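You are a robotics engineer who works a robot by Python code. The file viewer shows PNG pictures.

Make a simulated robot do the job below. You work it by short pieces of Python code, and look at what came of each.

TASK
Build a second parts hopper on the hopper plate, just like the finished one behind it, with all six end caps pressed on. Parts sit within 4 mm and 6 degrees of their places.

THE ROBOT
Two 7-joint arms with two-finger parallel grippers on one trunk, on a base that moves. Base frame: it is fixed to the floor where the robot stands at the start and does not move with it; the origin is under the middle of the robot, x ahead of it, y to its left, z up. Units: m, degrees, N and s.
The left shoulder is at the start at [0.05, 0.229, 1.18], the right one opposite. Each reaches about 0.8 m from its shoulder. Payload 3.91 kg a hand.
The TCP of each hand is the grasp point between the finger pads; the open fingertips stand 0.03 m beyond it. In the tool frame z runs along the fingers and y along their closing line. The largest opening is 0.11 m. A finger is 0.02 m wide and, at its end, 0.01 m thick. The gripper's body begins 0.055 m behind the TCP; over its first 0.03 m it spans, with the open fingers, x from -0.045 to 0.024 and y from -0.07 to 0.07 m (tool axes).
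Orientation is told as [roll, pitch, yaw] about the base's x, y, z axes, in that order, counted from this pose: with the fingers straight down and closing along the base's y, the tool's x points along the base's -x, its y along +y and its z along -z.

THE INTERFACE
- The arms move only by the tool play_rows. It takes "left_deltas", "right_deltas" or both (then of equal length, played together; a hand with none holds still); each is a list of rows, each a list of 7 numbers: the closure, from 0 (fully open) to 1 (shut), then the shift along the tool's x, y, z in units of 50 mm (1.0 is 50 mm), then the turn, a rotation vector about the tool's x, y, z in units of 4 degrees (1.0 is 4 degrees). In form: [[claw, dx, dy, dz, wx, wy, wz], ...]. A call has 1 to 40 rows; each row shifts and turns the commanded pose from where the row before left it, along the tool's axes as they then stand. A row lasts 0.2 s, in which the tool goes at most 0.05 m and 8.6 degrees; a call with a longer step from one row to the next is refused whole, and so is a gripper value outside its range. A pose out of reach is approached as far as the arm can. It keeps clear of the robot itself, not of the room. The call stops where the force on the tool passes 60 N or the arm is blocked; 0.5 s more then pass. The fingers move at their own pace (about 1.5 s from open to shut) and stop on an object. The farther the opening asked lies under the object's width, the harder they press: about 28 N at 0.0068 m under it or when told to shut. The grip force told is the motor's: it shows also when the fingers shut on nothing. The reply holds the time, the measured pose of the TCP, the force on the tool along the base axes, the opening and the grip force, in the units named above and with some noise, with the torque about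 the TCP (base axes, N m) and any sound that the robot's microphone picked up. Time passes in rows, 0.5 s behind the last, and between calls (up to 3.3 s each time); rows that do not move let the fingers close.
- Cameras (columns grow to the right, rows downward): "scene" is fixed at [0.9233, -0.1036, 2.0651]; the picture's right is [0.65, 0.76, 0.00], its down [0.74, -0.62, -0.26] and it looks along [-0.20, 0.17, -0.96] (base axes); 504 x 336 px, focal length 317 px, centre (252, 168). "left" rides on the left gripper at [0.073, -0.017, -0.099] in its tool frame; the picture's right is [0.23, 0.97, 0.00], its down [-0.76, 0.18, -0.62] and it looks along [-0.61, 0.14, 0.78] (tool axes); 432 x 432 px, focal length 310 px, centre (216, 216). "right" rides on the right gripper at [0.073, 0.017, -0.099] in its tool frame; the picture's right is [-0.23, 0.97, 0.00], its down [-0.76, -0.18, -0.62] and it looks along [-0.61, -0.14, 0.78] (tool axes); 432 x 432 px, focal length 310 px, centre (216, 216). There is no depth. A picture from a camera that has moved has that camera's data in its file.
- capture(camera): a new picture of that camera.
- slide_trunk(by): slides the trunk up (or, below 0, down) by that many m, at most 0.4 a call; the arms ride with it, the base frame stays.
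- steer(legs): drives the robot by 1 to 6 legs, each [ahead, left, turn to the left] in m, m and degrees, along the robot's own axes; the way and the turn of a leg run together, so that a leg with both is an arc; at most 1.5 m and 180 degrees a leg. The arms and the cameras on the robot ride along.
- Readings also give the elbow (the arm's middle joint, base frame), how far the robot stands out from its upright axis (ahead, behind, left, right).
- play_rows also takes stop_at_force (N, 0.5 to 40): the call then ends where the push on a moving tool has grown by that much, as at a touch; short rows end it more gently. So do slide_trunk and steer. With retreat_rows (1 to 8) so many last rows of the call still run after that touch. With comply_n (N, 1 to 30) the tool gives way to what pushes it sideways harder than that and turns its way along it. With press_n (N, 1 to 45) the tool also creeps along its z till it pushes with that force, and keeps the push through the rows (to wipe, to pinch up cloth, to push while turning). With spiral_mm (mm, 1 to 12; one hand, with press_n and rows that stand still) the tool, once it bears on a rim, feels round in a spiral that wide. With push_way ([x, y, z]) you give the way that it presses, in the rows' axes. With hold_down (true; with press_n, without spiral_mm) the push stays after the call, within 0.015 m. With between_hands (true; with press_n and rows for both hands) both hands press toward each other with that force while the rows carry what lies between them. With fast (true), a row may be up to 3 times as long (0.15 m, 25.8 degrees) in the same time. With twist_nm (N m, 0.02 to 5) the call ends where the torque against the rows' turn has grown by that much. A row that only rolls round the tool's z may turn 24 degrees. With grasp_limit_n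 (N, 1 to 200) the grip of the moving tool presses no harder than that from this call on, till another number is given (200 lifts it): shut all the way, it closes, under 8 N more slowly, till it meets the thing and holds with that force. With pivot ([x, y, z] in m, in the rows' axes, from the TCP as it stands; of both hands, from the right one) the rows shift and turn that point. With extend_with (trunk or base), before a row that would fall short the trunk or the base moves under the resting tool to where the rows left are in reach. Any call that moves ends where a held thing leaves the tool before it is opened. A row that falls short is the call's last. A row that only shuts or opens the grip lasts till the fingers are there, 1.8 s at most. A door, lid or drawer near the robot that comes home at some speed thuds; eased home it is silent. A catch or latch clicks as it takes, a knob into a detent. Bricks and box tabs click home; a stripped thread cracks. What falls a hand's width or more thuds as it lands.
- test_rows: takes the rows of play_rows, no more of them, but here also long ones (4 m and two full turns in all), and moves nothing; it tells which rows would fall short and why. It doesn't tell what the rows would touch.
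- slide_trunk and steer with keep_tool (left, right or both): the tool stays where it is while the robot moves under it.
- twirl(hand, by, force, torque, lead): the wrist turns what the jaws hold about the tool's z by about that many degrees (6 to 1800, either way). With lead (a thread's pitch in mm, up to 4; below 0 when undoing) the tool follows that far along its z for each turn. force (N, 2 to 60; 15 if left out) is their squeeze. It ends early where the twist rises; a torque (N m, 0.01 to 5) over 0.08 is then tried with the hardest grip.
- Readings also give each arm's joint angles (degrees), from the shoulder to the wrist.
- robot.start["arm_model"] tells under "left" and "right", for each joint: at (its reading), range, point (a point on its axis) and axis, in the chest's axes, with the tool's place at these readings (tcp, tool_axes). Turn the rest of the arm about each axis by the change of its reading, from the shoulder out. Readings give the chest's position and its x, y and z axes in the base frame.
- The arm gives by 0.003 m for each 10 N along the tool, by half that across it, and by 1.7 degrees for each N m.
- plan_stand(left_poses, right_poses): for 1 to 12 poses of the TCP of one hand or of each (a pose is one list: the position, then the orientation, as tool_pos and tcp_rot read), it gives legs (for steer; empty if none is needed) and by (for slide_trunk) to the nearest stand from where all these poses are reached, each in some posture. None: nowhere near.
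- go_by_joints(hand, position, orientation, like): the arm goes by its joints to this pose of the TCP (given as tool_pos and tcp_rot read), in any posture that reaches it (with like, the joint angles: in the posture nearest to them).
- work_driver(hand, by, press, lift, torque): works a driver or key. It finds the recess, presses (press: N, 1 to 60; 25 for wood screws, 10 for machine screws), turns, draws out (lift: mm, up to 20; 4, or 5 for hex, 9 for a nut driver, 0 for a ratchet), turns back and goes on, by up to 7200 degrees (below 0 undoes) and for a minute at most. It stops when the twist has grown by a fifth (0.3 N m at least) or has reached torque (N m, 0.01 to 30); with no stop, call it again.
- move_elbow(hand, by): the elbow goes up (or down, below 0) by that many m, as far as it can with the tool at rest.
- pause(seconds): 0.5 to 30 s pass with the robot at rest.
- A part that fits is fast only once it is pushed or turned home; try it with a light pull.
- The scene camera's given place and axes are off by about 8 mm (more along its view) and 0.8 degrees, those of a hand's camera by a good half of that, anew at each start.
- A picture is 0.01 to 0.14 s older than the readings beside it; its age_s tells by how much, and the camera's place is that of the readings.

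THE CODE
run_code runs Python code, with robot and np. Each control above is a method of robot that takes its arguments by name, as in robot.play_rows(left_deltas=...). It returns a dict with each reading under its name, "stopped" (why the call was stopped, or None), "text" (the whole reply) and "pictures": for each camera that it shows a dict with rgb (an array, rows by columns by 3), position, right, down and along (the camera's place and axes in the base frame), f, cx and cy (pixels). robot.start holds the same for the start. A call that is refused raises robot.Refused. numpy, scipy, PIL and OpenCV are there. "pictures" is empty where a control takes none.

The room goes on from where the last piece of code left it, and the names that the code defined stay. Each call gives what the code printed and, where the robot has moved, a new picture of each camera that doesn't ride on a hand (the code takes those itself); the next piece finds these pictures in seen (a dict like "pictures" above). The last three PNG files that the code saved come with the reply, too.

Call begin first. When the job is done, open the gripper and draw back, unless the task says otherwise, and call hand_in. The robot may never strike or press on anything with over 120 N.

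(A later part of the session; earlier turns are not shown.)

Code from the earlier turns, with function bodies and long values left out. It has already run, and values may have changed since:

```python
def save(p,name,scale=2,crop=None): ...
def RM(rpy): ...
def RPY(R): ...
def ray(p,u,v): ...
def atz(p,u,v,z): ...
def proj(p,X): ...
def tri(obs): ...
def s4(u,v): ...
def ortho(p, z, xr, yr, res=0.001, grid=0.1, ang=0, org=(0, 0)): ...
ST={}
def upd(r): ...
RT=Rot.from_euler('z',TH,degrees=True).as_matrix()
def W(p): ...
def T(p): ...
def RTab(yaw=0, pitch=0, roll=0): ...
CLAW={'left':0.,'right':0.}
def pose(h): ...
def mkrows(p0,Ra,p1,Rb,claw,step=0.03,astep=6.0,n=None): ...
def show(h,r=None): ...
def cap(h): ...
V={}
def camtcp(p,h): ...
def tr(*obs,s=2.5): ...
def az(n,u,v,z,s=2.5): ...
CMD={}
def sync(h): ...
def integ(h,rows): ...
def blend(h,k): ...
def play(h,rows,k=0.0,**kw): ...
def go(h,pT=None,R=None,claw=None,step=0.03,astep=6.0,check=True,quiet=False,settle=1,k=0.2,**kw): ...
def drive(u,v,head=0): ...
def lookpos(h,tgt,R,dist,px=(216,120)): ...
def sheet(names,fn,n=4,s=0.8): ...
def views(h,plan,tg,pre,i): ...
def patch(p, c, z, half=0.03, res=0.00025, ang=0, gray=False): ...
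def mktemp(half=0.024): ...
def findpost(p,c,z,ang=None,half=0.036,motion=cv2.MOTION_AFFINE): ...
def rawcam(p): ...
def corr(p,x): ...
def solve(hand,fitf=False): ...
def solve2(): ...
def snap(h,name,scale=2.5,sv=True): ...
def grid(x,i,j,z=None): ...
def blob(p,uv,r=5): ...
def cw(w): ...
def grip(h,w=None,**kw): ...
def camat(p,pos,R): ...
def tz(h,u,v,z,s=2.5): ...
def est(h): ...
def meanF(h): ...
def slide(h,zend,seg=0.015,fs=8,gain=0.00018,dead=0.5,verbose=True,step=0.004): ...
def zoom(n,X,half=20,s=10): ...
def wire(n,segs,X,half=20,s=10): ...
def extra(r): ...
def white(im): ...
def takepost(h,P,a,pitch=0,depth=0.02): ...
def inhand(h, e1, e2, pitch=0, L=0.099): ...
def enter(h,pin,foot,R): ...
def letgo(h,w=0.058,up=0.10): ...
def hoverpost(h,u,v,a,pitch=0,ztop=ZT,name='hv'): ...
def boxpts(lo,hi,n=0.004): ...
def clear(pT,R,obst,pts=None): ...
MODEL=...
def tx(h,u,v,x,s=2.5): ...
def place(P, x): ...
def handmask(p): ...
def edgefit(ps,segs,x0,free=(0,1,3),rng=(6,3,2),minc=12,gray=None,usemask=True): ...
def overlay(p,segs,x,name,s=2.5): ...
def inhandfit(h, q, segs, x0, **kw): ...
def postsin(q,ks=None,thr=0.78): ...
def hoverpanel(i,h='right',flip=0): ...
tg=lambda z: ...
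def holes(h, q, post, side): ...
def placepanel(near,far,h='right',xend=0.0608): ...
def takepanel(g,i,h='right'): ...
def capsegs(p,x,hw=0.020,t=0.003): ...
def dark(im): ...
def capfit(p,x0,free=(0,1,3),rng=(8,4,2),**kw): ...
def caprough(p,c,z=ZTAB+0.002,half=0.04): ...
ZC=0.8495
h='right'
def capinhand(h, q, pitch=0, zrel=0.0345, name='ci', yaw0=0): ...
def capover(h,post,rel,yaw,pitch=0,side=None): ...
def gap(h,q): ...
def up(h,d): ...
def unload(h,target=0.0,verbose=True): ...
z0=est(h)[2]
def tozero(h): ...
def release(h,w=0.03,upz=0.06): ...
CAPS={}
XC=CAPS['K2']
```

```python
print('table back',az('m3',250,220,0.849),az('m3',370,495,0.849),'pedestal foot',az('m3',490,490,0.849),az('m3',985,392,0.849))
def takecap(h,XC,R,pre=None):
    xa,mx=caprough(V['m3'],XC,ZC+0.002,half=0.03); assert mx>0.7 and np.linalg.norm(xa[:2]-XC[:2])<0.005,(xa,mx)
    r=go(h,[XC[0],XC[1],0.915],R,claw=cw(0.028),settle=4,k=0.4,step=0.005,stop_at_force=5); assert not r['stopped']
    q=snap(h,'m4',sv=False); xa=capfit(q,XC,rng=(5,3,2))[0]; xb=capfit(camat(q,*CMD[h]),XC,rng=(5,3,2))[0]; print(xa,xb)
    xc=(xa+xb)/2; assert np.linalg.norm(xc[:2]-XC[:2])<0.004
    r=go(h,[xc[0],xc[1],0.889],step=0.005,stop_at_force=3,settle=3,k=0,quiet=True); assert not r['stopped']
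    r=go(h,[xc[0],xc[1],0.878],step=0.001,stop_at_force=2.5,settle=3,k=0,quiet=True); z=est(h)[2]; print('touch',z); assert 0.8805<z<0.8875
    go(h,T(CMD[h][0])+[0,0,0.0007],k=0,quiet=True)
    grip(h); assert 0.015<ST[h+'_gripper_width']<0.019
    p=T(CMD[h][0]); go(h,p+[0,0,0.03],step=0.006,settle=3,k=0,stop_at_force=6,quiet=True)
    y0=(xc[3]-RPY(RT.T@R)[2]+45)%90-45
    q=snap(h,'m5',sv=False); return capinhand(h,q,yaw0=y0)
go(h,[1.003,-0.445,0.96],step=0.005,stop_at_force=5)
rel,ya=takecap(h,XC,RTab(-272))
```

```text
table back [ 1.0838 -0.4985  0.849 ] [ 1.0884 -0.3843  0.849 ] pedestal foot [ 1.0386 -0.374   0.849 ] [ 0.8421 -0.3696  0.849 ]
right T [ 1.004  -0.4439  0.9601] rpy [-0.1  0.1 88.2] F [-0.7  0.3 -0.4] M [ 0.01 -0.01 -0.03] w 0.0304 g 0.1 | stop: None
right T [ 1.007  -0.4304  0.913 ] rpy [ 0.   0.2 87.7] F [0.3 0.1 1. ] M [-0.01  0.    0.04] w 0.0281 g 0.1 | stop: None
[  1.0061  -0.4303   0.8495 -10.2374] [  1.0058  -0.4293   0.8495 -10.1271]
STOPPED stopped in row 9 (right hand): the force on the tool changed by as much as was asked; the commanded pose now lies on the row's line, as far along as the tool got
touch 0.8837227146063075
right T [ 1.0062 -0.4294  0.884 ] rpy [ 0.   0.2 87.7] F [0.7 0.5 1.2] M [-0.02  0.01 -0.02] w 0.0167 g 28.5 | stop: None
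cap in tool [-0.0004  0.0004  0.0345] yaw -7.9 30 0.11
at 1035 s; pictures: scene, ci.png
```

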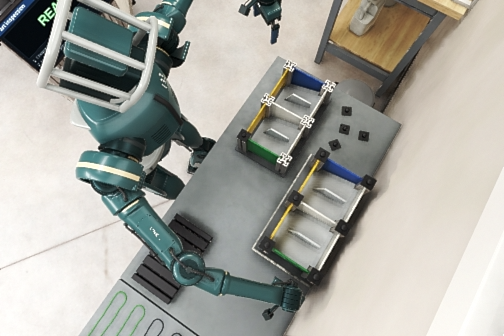

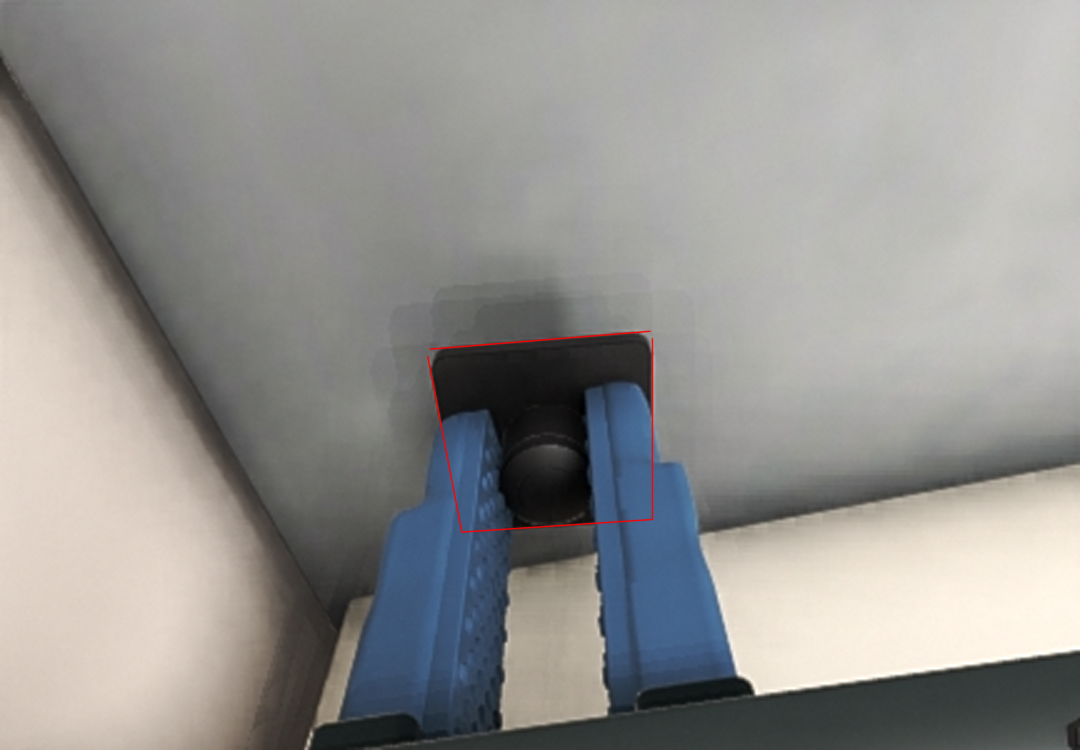

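```python
go(h,[0.98,-0.47,0.94],step=0.008,stop_at_force=6,quiet=True)
go(h,[0.92,-0.47,1.13],step=0.02,quiet=True)
go(h,[0.76,-0.42,1.13],RTab(-180),step=0.025,quiet=True)
go(h,[0.72,-0.28,1.12],RTab(-80),step=0.025,quiet=True)
go(h,[0.75,-0.10,1.09],RTab(0.05-ya),step=0.025)
q=snap(h,'m5',sv=False); rel2,ya2=capinhand(h,q,yaw0=ya)
zb=capover(h,(1,0),rel,0.05-ya)
```

```text
right T [ 0.7492 -0.1013  1.0892] rpy [ 0.5 -0.2  8.3] F [-0.8  0.1  0.1] M [ 0.03 -0.02  0.  ] w 0.0167 g 27.5 | stop: None
cap in tool [-0.0004  0.0004  0.0345] yaw -8.2 32 0.14
holes: spacing 0.0286 areas 33 33 mid in tool [0.0123 0.0033 0.0732] vs grid [1.1 0. ]
  off by camera [1.  1.2] by readings [0.2 1.6]
holes: spacing 0.0284 areas 33 33 mid in tool [0.0133 0.0018 0.0632] vs grid [ 1.7 -0.7]
  off by camera [ 0.2 -0.4] by readings [-0.8 -0.1]
   ! heard : snap
STOPPED stopped in row 20 (right hand): the force on the tool changed by as much as was asked; the commanded pose now lies on the row's line, as far along as the tool got
right T [ 0.7773 -0.0459  1.0162] rpy [0.1 0.  8.2] F [-1.  -0.6  0.6] M [-0.06 -0.02  0.01] w 0.0167 g 28.2 | stop: stopped in row 20 (right hand): the force on the tool changed by as much as was asked; the commanded pose now lies on the row's line, as far along as the tool got
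cap underside at 0.9815852391878299
at 1062 s; pictures: scene, ci.png, c1.png
```

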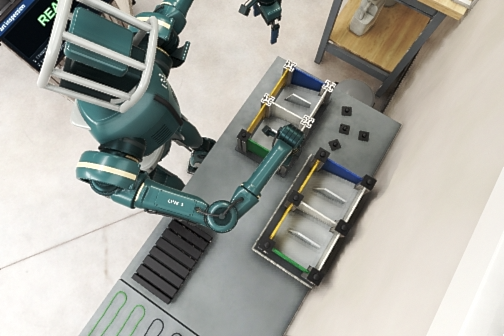

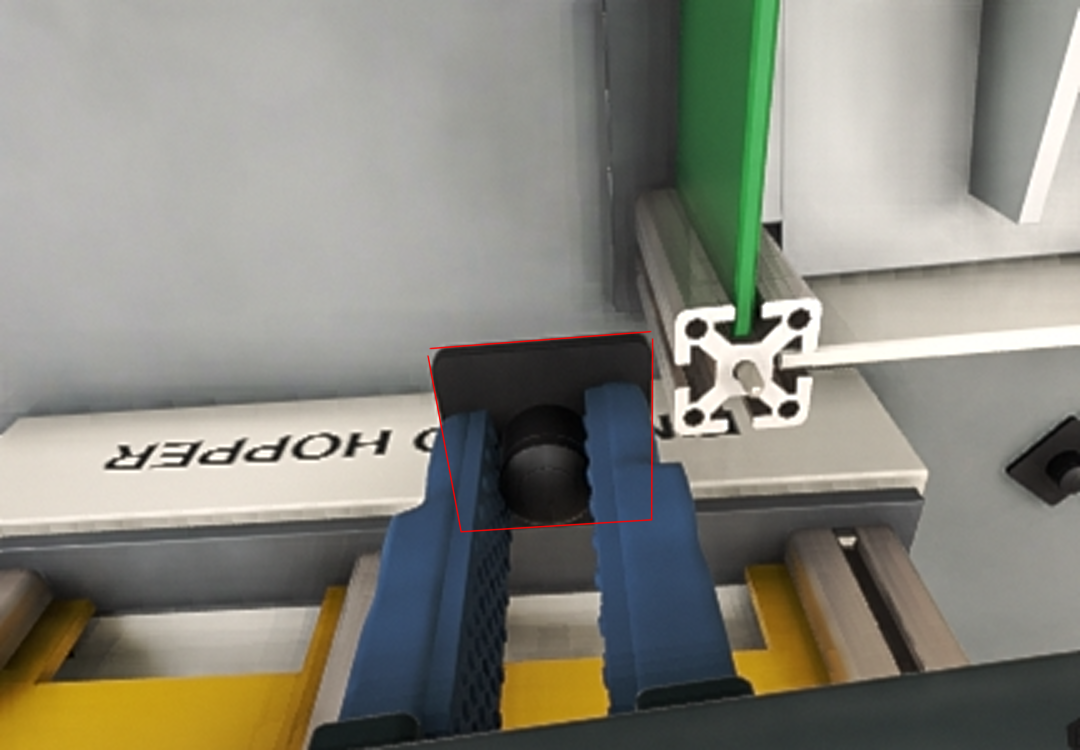

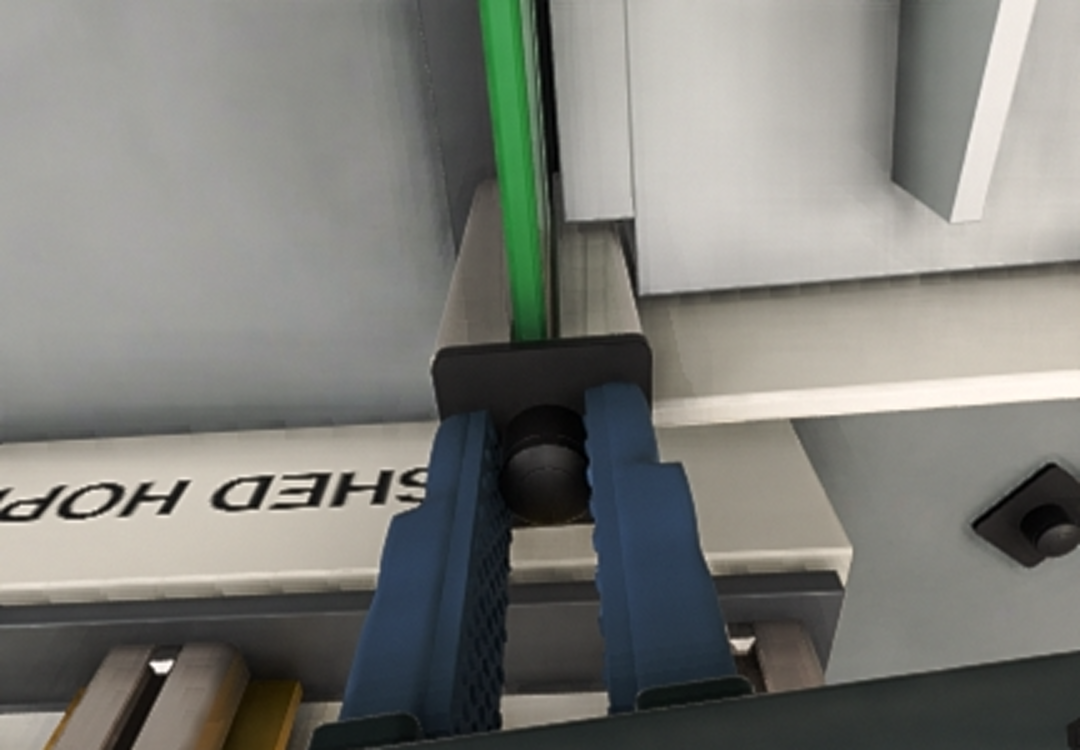

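```python
def home(h):
    global z0
    r=play(h,[[1,0,0,0,0,0,0]]*8,press_n=20); z0=est(h)[2]; print('pressed',meanF(h).round(1),'z',z0)
    unload(h,0,verbose=False); F=unload(h,-4.5,verbose=False); z1=est(h)[2]; print('pull',F.round(1),'rise mm',round((z1-z0)*1000,1))
    ok=F[2]<-3 and z1-z0<0.002
    assert ok
    tozero(h); release(h); snap(h,'c2')
home('right')
go('right',[0.62,-0.35,1.17],RTab(-40),quiet=True)
drive(0.31,0.02,-20)
h='left'
go(h,[0.80,0.28,1.13],RTab(19.7),claw=cw(0.028))
XC=CAPS['K6']
go(h,[XC[0]-0.005,XC[1],1.08],RTab(19.7)); go(h,[XC[0]-0.005,XC[1],1.0],step=0.015,stop_at_force=5); snap(h,'m3')
print(T(ST['left_elbow']))
```

```text
pressed [-0.7  0.4 17.2] z 1.0157344936539552
pull [-0.6  0.4 -4.8] rise mm 0.1
   ! heard : snap
right T [ 0.7782 -0.046   1.0754] rpy [0.  0.  8.1] F [0.6 0.2 0. ] M [-0.01  0.01  0.02] w 0.0303 g 0.1 | stop: None
robot at [0.307 0.011] -19.8 None [0.401, 0.295, 0.593, 0.569]
left T [0.7997 0.2796 1.1278] rpy [ 0.3 -0.1 19.7] F [ 0.8  0.4 -0.3] M [ 0.   -0.02 -0.01] w 0.028 g 0.1 | stop: None
left T [0.9895 0.2485 1.0788] rpy [ 0.3 -0.1 19.7] F [0.3 0.3 0.9] M [-0.01 -0.03  0.07] w 0.028 g 0.0 | stop: None
left T [0.9881 0.2476 1.0016] rpy [ 0.2 -0.2 19.7] F [-0.2  0.1  0.5] M [0.02 0.03 0.  ] w 0.028 g 0.0 | stop: None
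[0.7056 0.3467 1.2154]
at 1094 s; pictures: scene, c2.png, m3.png
```

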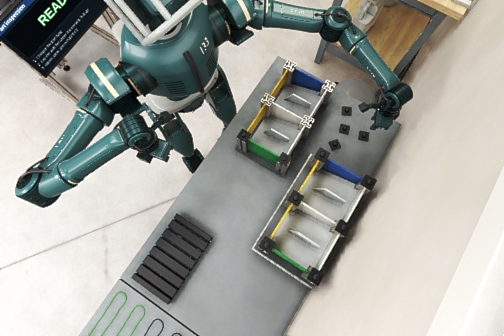

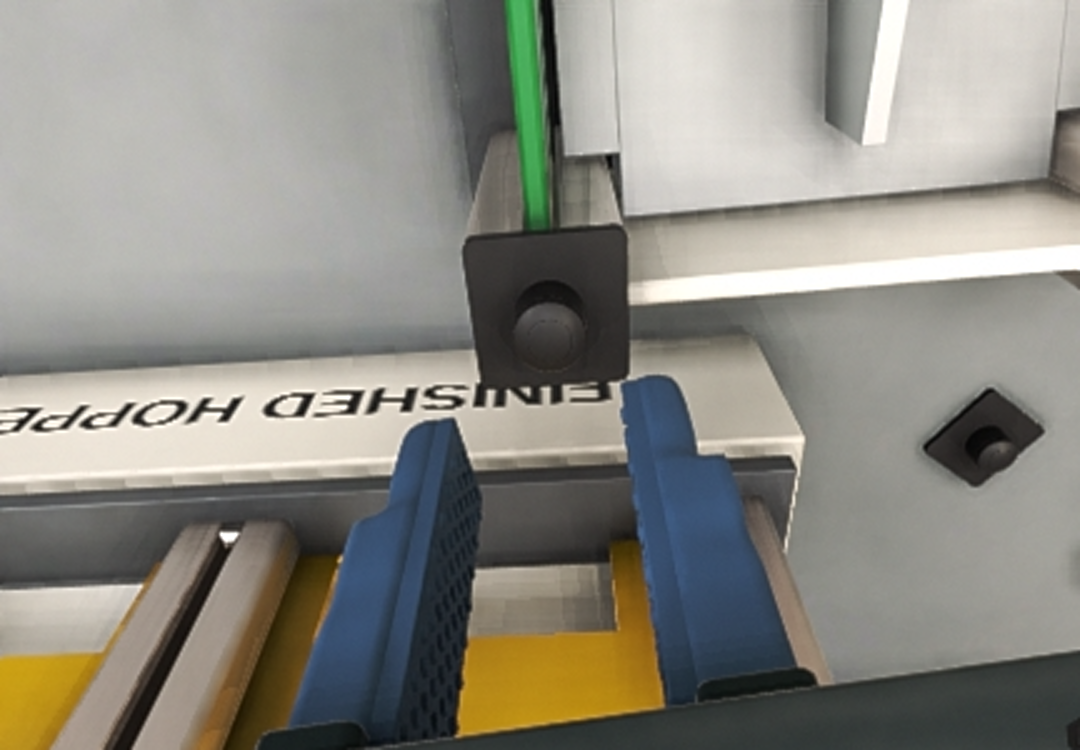

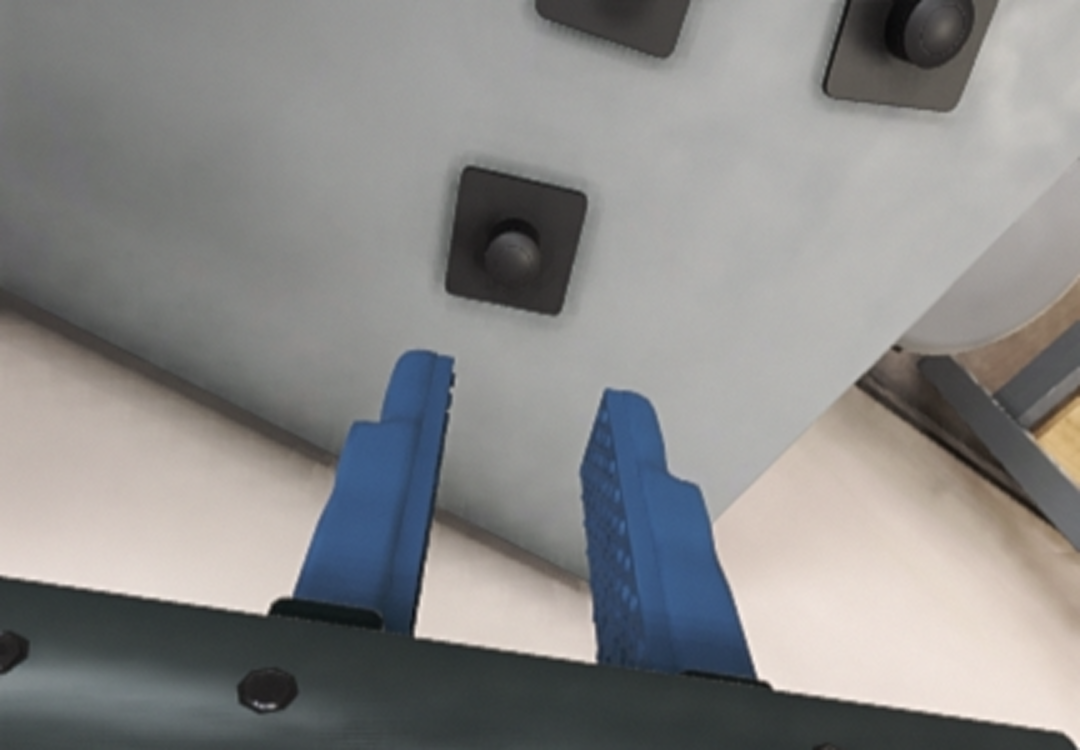

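```python
rel,ya=takecap(h,XC,RTab(19.7))
go(h,[XC[0]-0.01,XC[1],1.09],step=0.02,quiet=True)
go(h,[0.82,0.28,1.09],RTab(0.05-ya),step=0.025)
zb=capover(h,(1,2),rel,0.05-ya)
```

```text
left T [0.9952 0.2486 0.9144] rpy [ 0.2 -0.1 19.7] F [ 0.5 -0.1 -0.2] M [ 0.   -0.03  0.  ] w 0.028 g 0.1 | stop: None
[ 0.9948  0.2487  0.8495 19.8199] [ 0.9924  0.249   0.8495 19.8698]
STOPPED stopped in row 10 (left hand): the force on the tool changed by as much as was asked; the commanded pose now lies on the row's line, as far along as the tool got
touch 0.884494625364596
left T [0.9939 0.249  0.8851] rpy [ 0.2 -0.1 19.7] F [-0.2  0.5  1.2] M [0.01 0.06 0.  ] w 0.0174 g 28.1 | stop: None
cap in tool [0.0001 0.     0.0345] yaw -0.1 28 0.1
left T [0.819  0.28   1.0899] rpy [-0.5  0.   0.3] F [-0.1  0.3 -0.6] M [0.01 0.01 0.01] w 0.0174 g 28.3 | stop: None
holes: spacing 0.0285 areas 30 30 mid in tool [0.0144 0.0013 0.073 ] vs grid [-0.6  2. ]
  off by camera [-0.3  0.8] by readings [ 0.4 -0.6]
holes: spacing 0.0284 areas 30 32 mid in tool [0.0145 0.001  0.0631] vs grid [-1.6  0.6]
  off by camera [-0.5  0.7] by readings [ 0.9 -0.3]
STOPPED stopped in row 19 (left hand): the force on the tool changed by as much as was asked; the commanded pose now lies on the row's line, as far along as the tool got
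left T [0.7763 0.2942 1.0177] rpy [-0.5 -0.1  0.3] F [-0.7 -0.2  0.9] M [0.01 0.02 0.01] w 0.0174 g 27.8 | stop: stopped in row 19 (left hand): the force on the tool changed by as much as was asked; the commanded pose now lies on the row's line, as far along as the tool got
cap underside at 0.9829905332921782
at 1121 s; pictures: scene, ci.png, c1.png
```

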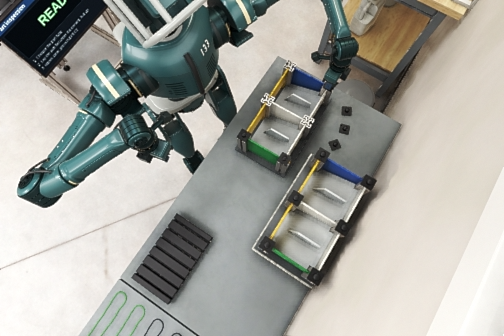

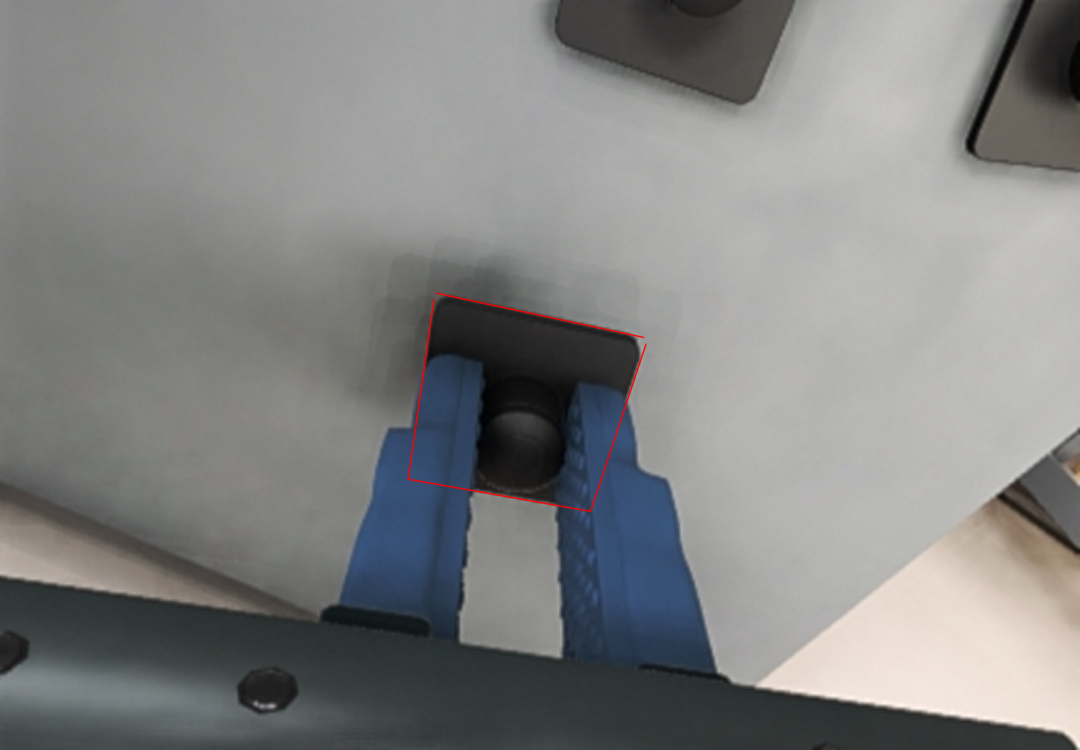

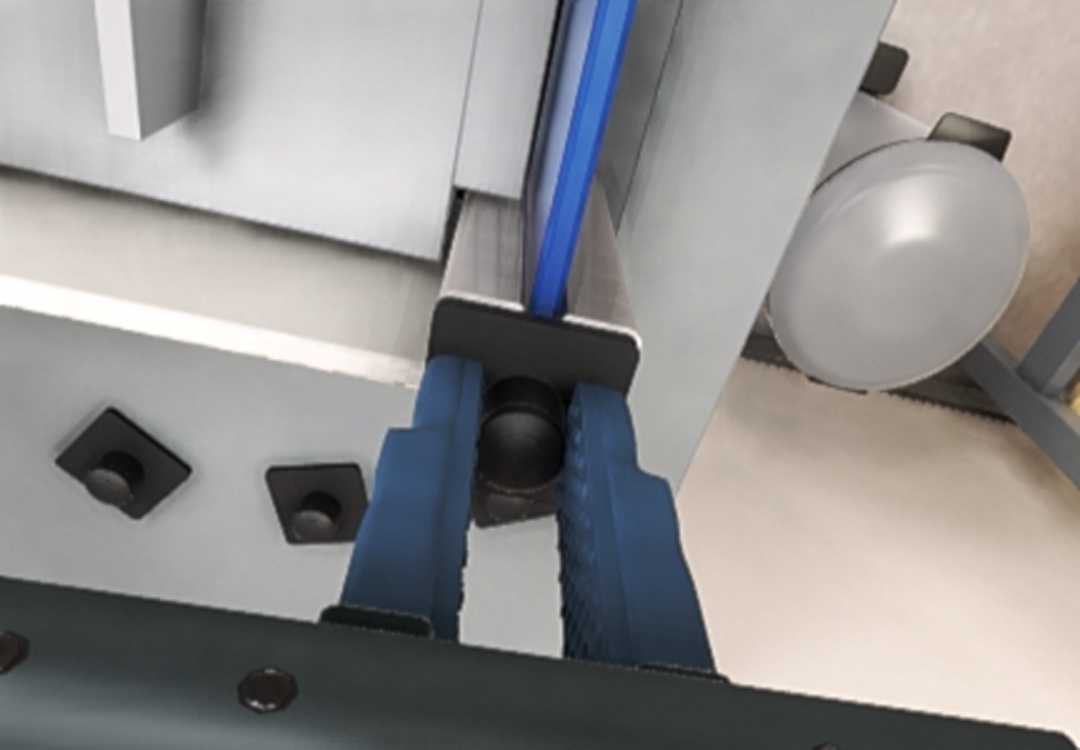

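```python
def press(h,f=20):
    global z0
    r=play(h,[[1,0,0,0,0,0,0]]*8,press_n=f); z0=est(h)[2]; print('pressed',meanF(h).round(1),'z',round(z0,4),'heard',r.get('heard')); return r.get('heard')
def release(h,w=0.03,upz=0.06):
    CLAW[h]=cw(w); extra(upd(robot.play_rows(**{h+'_deltas':[[CLAW[h],0,0,0,0,0,0]]*4}))); sync(h); print('opened')
    r=go(h,T(CMD[h][0])+[0,0,upz],step=0.015,stop_at_force=8,settle=3,k=0.5); assert not r['stopped']
def home(h):
    press(h); snap(h,'c1')
    unload(h,0,verbose=False); F=unload(h,-3.6,verbose=False); z1=est(h)[2]; print('pull',F.round(1),'rise mm',round((z1-z0)*1000,1))
    assert F[2]<-2.5 and z1-z0<0.002
    press(h,15); F=unload(h,1.0,verbose=False); print('left with',F.round(1))
    release(h); snap(h,'c2')
home('left')
```

```text
! heard : snap
pressed [-3.1  0.8 17.3] z 1.0175 heard snap
pull [-1.7 -1.9 -4.6] rise mm 0.0
pressed [-3.6  0.2 13.7] z 1.0176 heard None
left with [-2.3 -1.6 -0.5]
opened
left T [0.7764 0.2964 1.0785] rpy [-0.4 -0.2  0.2] F [ 0.9  0.3 -0.3] M [-0.01  0.03 -0.02] w 0.0301 g 0.0 | stop: None
at 1141 s; pictures: scene, c1.png, c2.png
```

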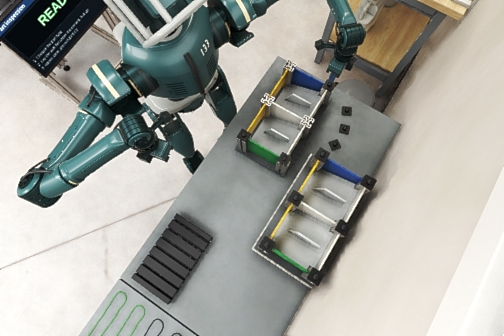

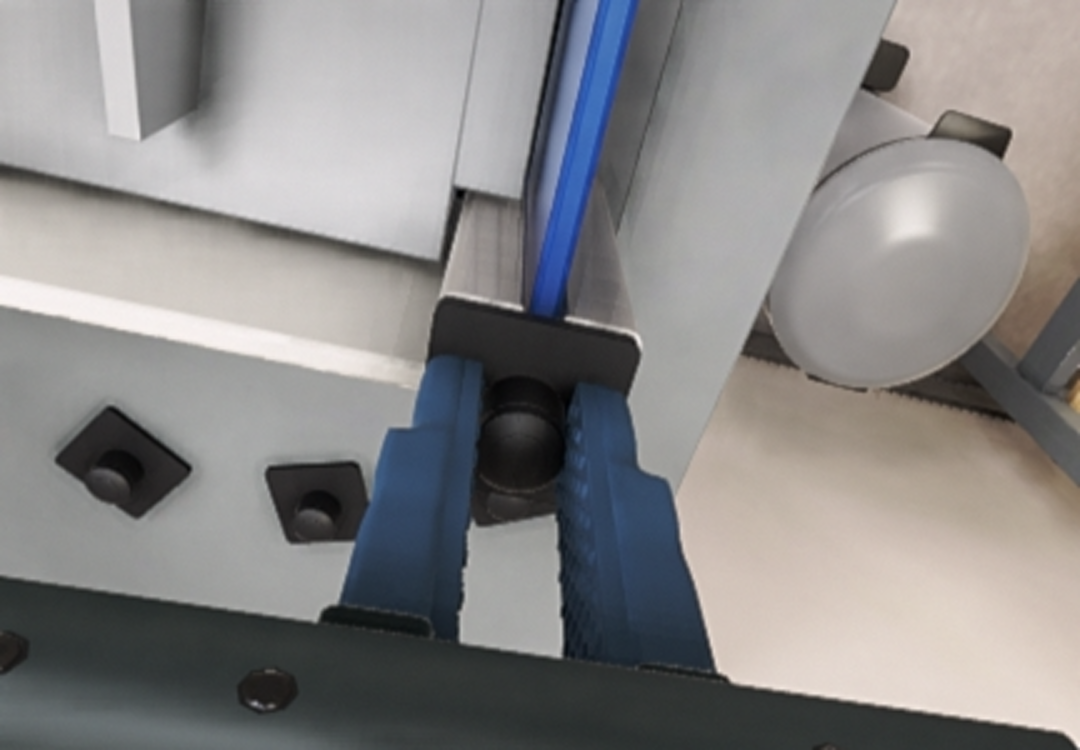

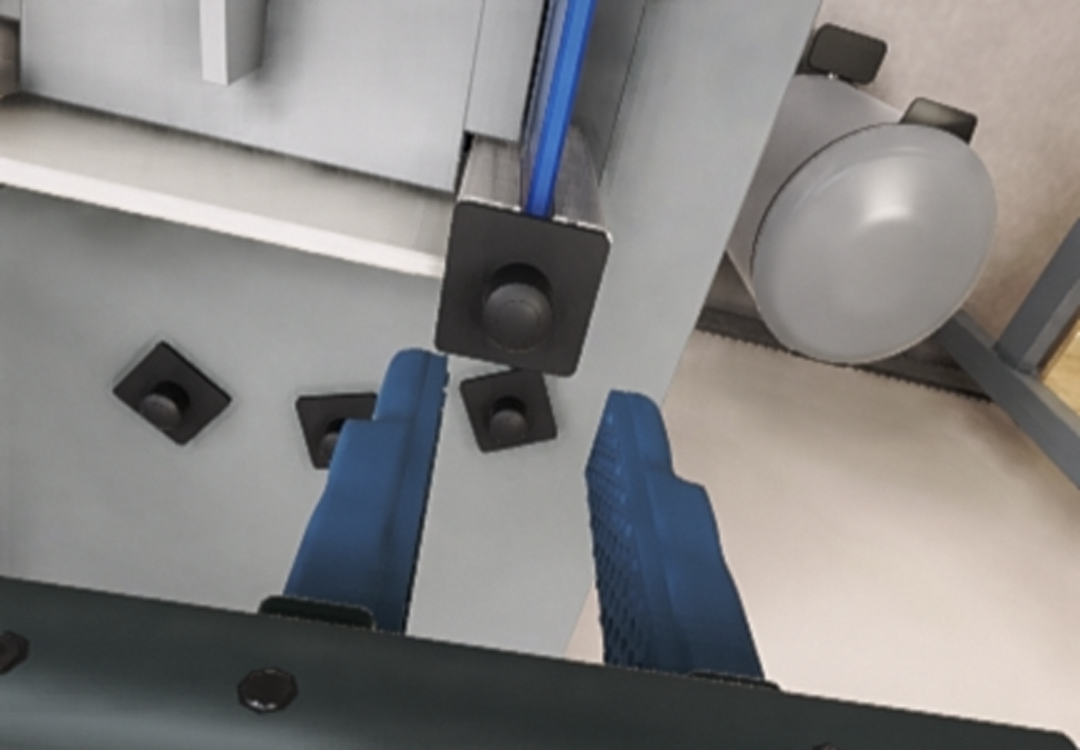

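```python
OBST=MODEL+[([0.585,-0.07,0.8],[0.80,0.317,1.003])]
XC=CAPS['K3']; yw=141.6
print(clear([XC[0],XC[1],0.884],RTab(yw),OBST))
go(h,[0.86,0.22,1.12],RTab(yw),claw=cw(0.028),quiet=True)
go(h,[XC[0],XC[1],1.10],quiet=True); r=go(h,[XC[0],XC[1],0.99],step=0.01,stop_at_force=5); snap(h,'m3')
rel,ya=takecap(h,XC,RTab(yw))
go(h,[XC[0],XC[1],1.09],step=0.015,quiet=True)
go(h,[0.80,0.15,1.09],RTab(90.05-ya),step=0.025)
zb=capover(h,(1,1),rel,90.05-ya)
```

```text
[0.0545, 0.0836, 0.0714, 0.038, 0.045, 0.03]
left T [0.909  0.1536 0.9866] rpy [ -0.1  -0.3 141.3] F [0.  0.7 0.7] M [-0.01  0.01  0.  ] w 0.0278 g 0.1 | stop: None
left T [0.9097 0.1542 0.9129] rpy [  0.   -0.3 141.3] F [ 0.3 -0.4 -0.8] M [ 0.03  0.   -0.01] w 0.0278 g 0.0 | stop: None
[  0.911    0.1531   0.8495 -38.03  ] [  0.9123   0.1533   0.8495 -37.7865]
STOPPED stopped in row 7 (left hand): the force on the tool changed by as much as was asked; the commanded pose now lies on the row's line, as far along as the tool got
touch 0.8845428397771407
left T [0.9123 0.1532 0.8857] rpy [  0.   -0.3 141.3] F [-1.3 -0.  -0.3] M [-0.05  0.01 -0.01] w 0.017 g 28.0 | stop: None
cap in tool [-0.0001 -0.      0.0345] yaw 0.4 30 0.13
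left T [0.7985 0.1478 1.0899] rpy [-0.2  0.2 90.3] F [ 0.1 -0.1 -0.8] M [-0.02 -0.    0.  ] w 0.017 g 28.3 | stop: None
holes: spacing 0.0284 areas 30 32 mid in tool [0.0124 0.0002 0.0731] vs grid [-0.4  0.6]
  off by camera [-0.1  1.4] by readings [-0.   0.6]
holes: spacing 0.0284 areas 32 33 mid in tool [0.0136 0.0004 0.0641] vs grid [0.6 0.4]
  off by camera [-0.3  0.2] by readings [-0.9 -1. ]
STOPPED stopped in row 19 (left hand): the force on the tool changed by as much as was asked; the commanded pose now lies on the row's line, as far along as the tool got
left T [0.7767 0.1243 1.0173] rpy [-0.1  0.1 90. ] F [1.2 0.4 0.3] M [ 0.01  0.02 -0.02] w 0.017 g 28.3 | stop: stopped in row 19 (left hand): the force on the tool changed by as much as was asked; the commanded pose now lies on the row's line, as far along as the tool got
cap underside at 0.9826710004716874
at 1179 s; pictures: scene, m3.png, ci.png, c1.png
```

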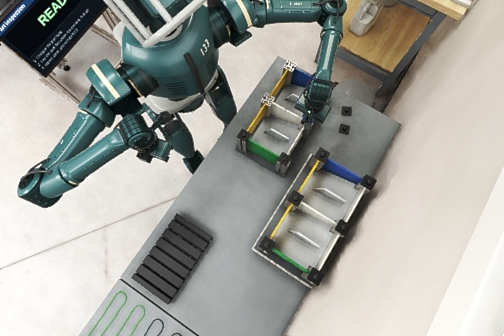

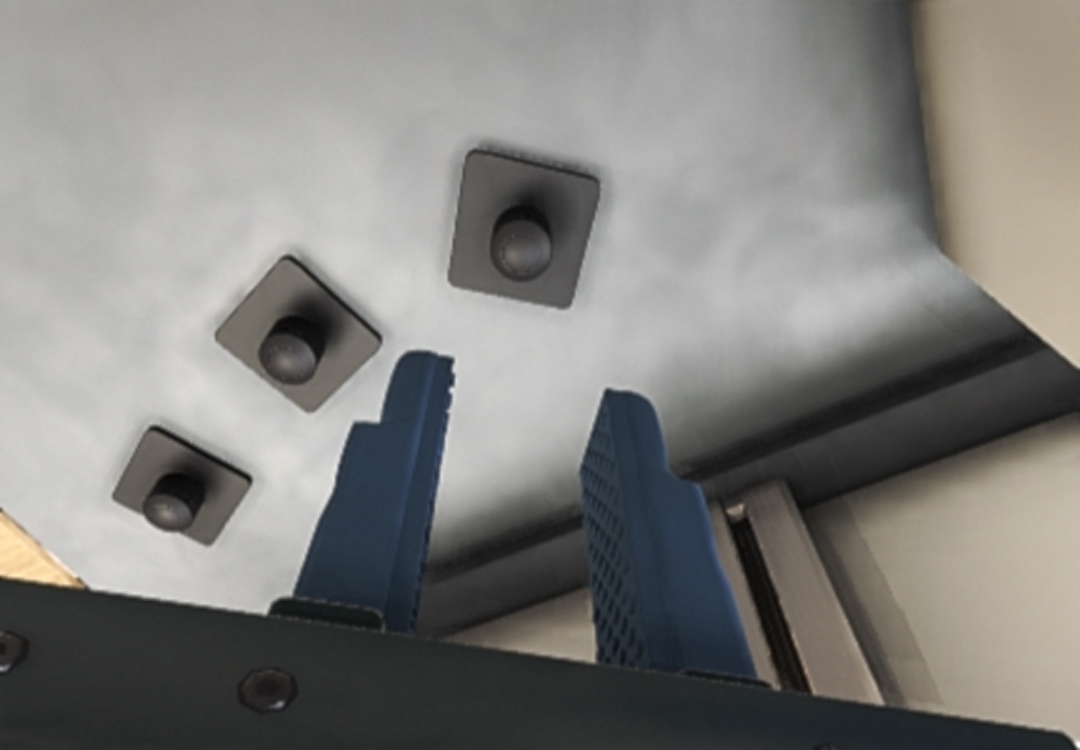

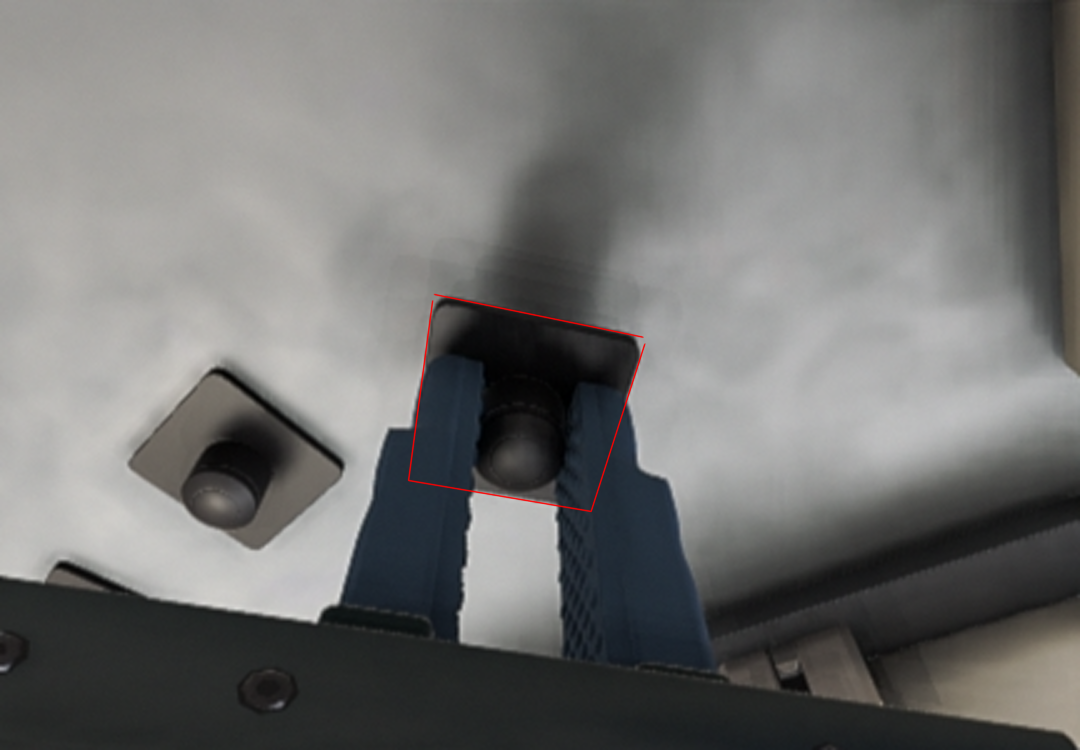

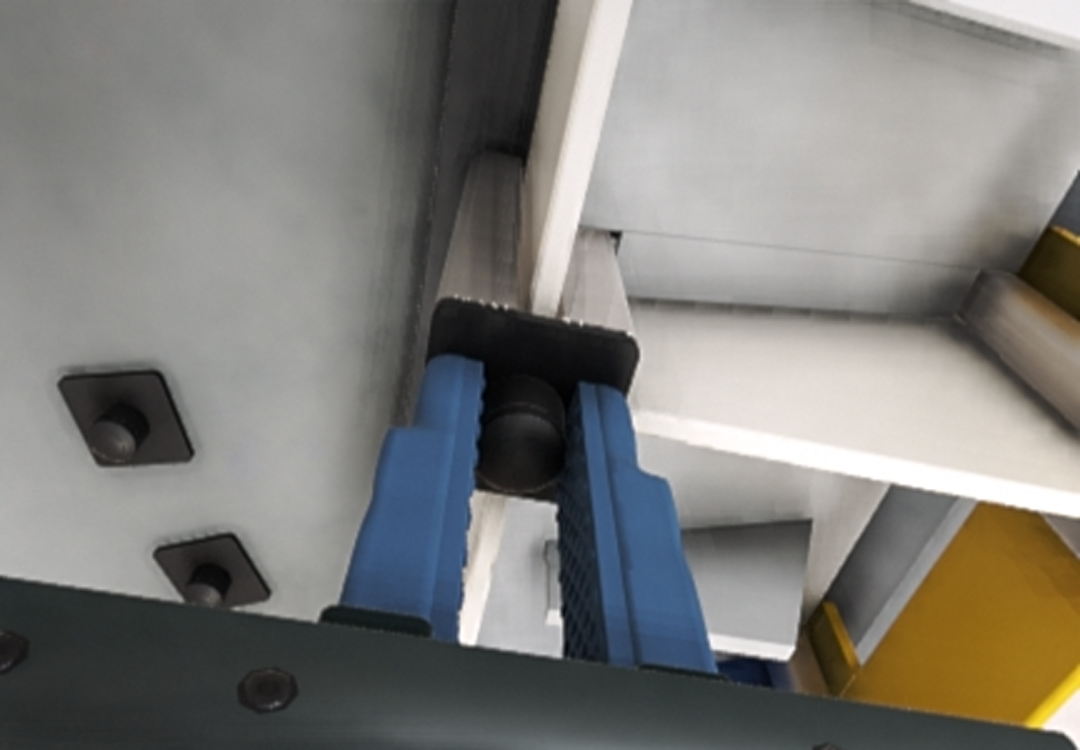

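```python
home('left')
XC=CAPS['K4']; yw=196.3
print(clear([XC[0],XC[1],0.884],RTab(yw),OBST))
go(h,[0.86,0.22,1.11],RTab(yw),claw=cw(0.028),quiet=True)
go(h,[XC[0],XC[1],1.10],quiet=True); r=go(h,[XC[0],XC[1],0.99],step=0.01,stop_at_force=5); snap(h,'m3',sv=False)
rel,ya=takecap(h,XC,RTab(yw))
go(h,[XC[0],XC[1],1.10],step=0.015,quiet=True)
go(h,[0.78,0.17,1.10],RTab(180.05-ya),step=0.025)
drive(0.23,-0.02,0)
zb=capover(h,(0,1),rel,180.05-ya)
```

```text
! heard : snap
pressed [-1.2  2.5 17.7] z 1.0168 heard snap
pull [ 2.2 -3.2 -3.8] rise mm 0.8
pressed [ 0.6 -0.5 13.7] z 1.0171 heard None
left with [ 3.  -1.5 -0.4]
opened
left T [0.7754 0.1266 1.0773] rpy [-0.1 -0.2 89.9] F [-0.1  0.8  0.2] M [ 0.03  0.02 -0.01] w 0.0301 g 0.1 | stop: None
[0.1288, 0.167, 0.1457, 0.1123, 0.1193, 0.0488]
left T [0.9139 0.2342 0.9891] rpy [   0.1    0.1 -163.7] F [-0.2  0.5  0. ] M [0.03 0.01 0.  ] w 0.028 g 0.0 | stop: None
left T [0.9127 0.2357 0.9136] rpy [   0.1    0.1 -163.7] F [ 1.  -0.5  0. ] M [ 0.04 -0.02  0.02] w 0.028 g 0.1 | stop: None
[ 0.9143  0.2342  0.8495 16.6746] [ 0.9144  0.2349  0.8495 16.7035]
STOPPED stopped in row 10 (left hand): the force on the tool changed by as much as was asked; the commanded pose now lies on the row's line, as far along as the tool got
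touch 0.8849511946064291
left T [0.9142 0.233  0.8853] rpy [   0.1    0.1 -163.7] F [ 0.4 -0.3 -0.7] M [ 0.03  0.01 -0.01] w 0.0171 g 28.1 | stop: None
cap in tool [0.0006 0.0003 0.0345] yaw 0.0 32 0.11
left T [0.7799 0.1708 1.0988] rpy [  0.1  -0.2 179.9] F [-0.9 -0.   0.2] M [-0.02  0.02  0.03] w 0.0171 g 28.6 | stop: None
robot at [ 0.228 -0.019] 0.1 None [0.484, 0.295, 0.578, 0.568]
holes: spacing 0.0284 areas 33 33 mid in tool [0.0128 0.0004 0.0735] vs grid [ 0.6 -1.2]
  off by camera [-1.8  0. ] by readings [-1.9  1.4]
holes: spacing 0.0278 areas 45 34 mid in tool [0.0143 0.0001 0.0643] vs grid [-1.5 -0. ]
  off by camera [-0.3  0.3] by readings [1.1 0.3]
STOPPED stopped in row 18 (left hand): the force on the tool changed by as much as was asked; the commanded pose now lies on the row's line, as far along as the tool got
left T [0.607  0.1242 1.0163] rpy [  -0.1    0.1 -179.8] F [0.7 0.1 1. ] M [-0.01 -0.01 -0.03] w 0.0171 g 28.0 | stop: stopped in row 18 (left hand): the force on the tool changed by as much as was asked; the commanded pose now lies on the row's line, as far along as the tool got
cap underside at 0.9820210004716874
at 1243 s; pictures: scene, c2.png, ci.png, c1.png
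```

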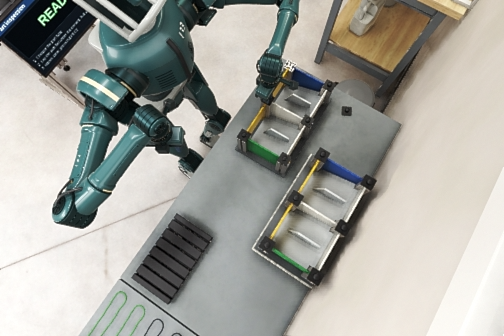

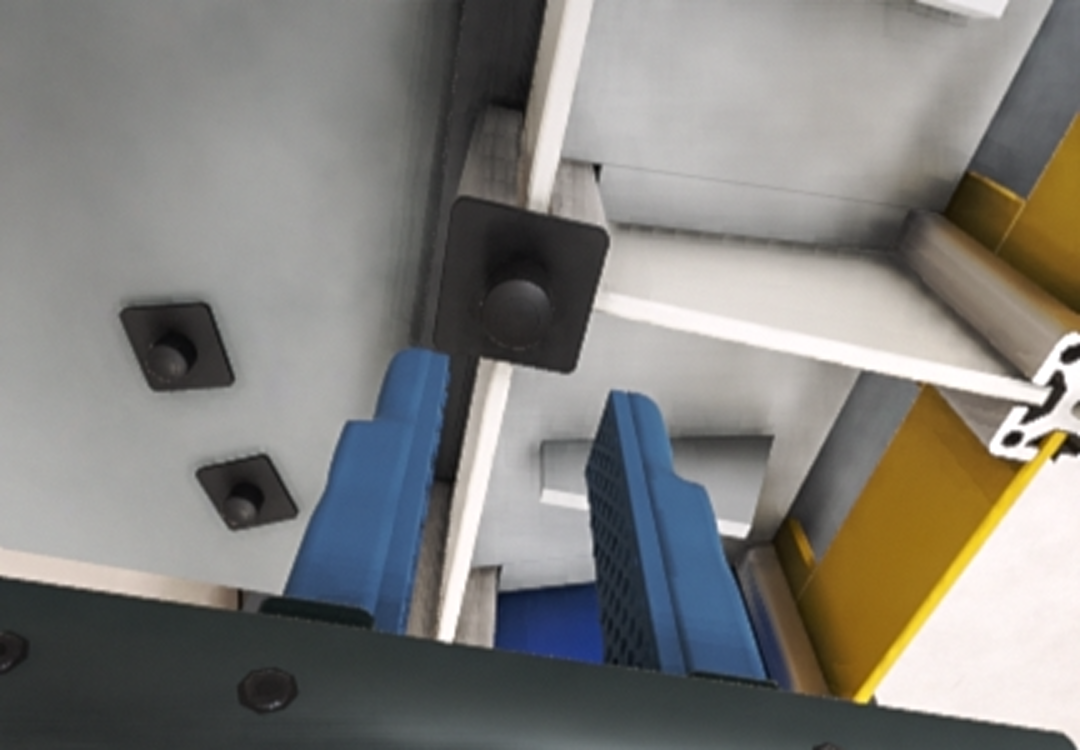

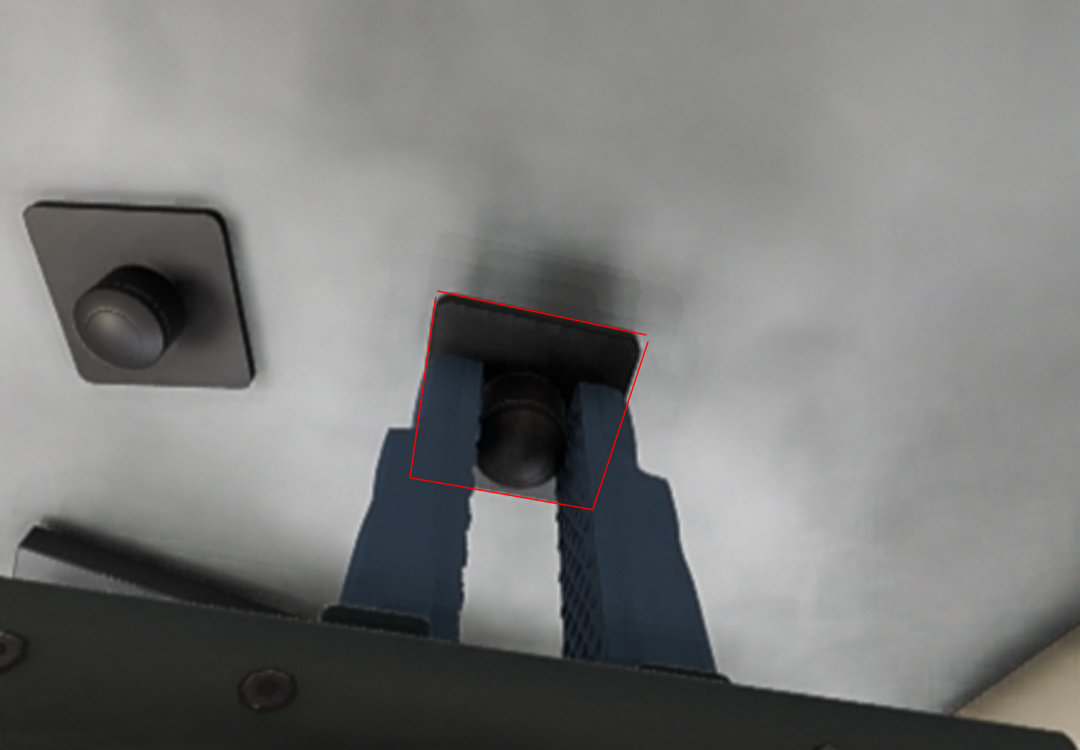

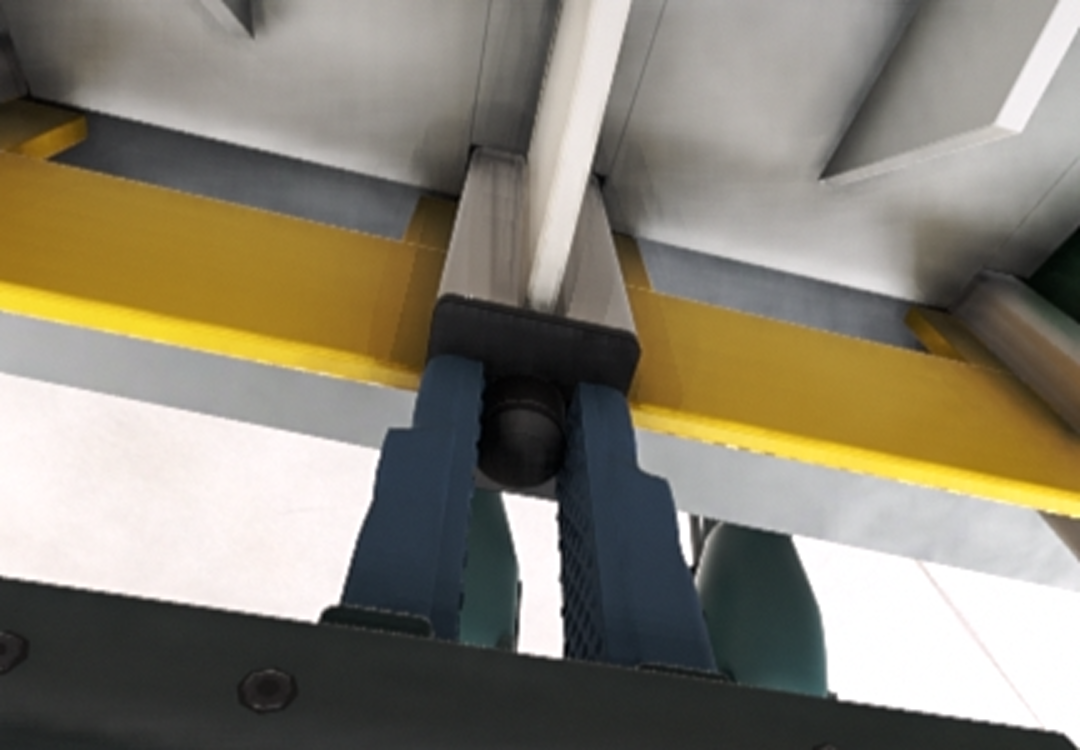

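```python
home('left')
go(h,[0.66,0.25,1.11],RTab(188),claw=cw(0.028),quiet=True)
drive(0.32,0.03,0)
XC=CAPS['K5']+[0.001,0,0,0]; yw=190
print(clear([XC[0],XC[1],0.884],RTab(yw),OBST))
go(h,[XC[0],XC[1],1.10],RTab(yw),quiet=True); print(T(ST['left_elbow'])); r=go(h,[XC[0],XC[1],0.99],step=0.01,stop_at_force=5); snap(h,'m3',sv=False)
rel,ya=takecap(h,XC,RTab(yw))
go(h,[XC[0],XC[1],1.10],step=0.015,quiet=True)
go(h,[0.76,0.30,1.10],RTab(180.05-ya),step=0.025)
drive(0.23,0.02,0)
zb=capover(h,(0,2),rel,180.05-ya)
```

```text
! heard : snap
pressed [ 0.7  3.9 17.7] z 1.0165 heard snap
pull [ 2.3  1.3 -4.3] rise mm 0.3
pressed [ 1.1  3.2 13.7] z 1.0174 heard None
left with [2.3 1.5 0.1]
opened
left T [0.6057 0.1225 1.0765] rpy [  -0.1    0.1 -179.8] F [ 0.6 -0.5  0.3] M [ 0.01 -0.03  0.03] w 0.0303 g 0.0 | stop: None
robot at [0.32  0.026] 0.2 None [0.531, 0.295, 0.548, 0.568]
[0.2088, 0.2459, 0.2295, 0.192, 0.1991, 0.0391]
[0.6217 0.4391 1.2241]
left T [0.8853 0.3116 0.9893] rpy [  -0.2    0.2 -170.2] F [-1.2 -0.4 -0.3] M [0.   0.04 0.04] w 0.0286 g 0.0 | stop: None
left T [0.8868 0.311  0.9161] rpy [  -0.2    0.3 -170.2] F [ 0.4  0.2 -0.2] M [-0.03  0.01 -0.01] w 0.0286 g 0.1 | stop: None
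[ 0.8847  0.3113  0.8495 26.3164] [ 0.8837  0.3116  0.8495 26.5278]
STOPPED stopped in row 9 (left hand): the force on the tool changed by as much as was asked; the commanded pose now lies on the row's line, as far along as the tool got
touch 0.8840423035007786
left T [0.8847 0.3095 0.8857] rpy [  -0.2    0.3 -170.2] F [-0.8 -0.3 -0.1] M [-0.01 -0.01 -0.02] w 0.0164 g 28.3 | stop: None
cap in tool [-0.0005  0.0003  0.0345] yaw 16.0 32 0.18
left T [0.7621 0.3001 1.1003] rpy [  0.5  -0.2 164.2] F [ 0.5 -0.1  0.5] M [-0.03  0.02  0.02] w 0.0164 g 29.0 | stop: None
robot at [0.228 0.022] 0.0 None [0.543, 0.295, 0.546, 0.568]
holes: spacing 0.0284 areas 32 30 mid in tool [ 0.0119 -0.0034  0.0709] vs grid [-0.6 -0.7]
  off by camera [-1.1  0.1] by readings [0.2 0.2]
holes: spacing 0.0282 areas 34 31 mid in tool [ 0.0126 -0.0039  0.0616] vs grid [-0.7  0. ]
  off by camera [-0.3  0.4] by readings [-0.3  0.2]
STOPPED stopped in row 18 (left hand): the force on the tool changed by as much as was asked; the commanded pose now lies on the row's line, as far along as the tool got
left T [0.608  0.294  1.0163] rpy [  0.2   0.  164.3] F [-0.9 -0.7  0.8] M [-0.02 -0.06 -0.01] w 0.0164 g 27.9 | stop: stopped in row 18 (left hand): the force on the tool changed by as much as was asked; the commanded pose now lies on the row's line, as far along as the tool got
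cap underside at 0.9823804963149152
at 1302 s; pictures: scene, c2.png, ci.png, c1.png
```

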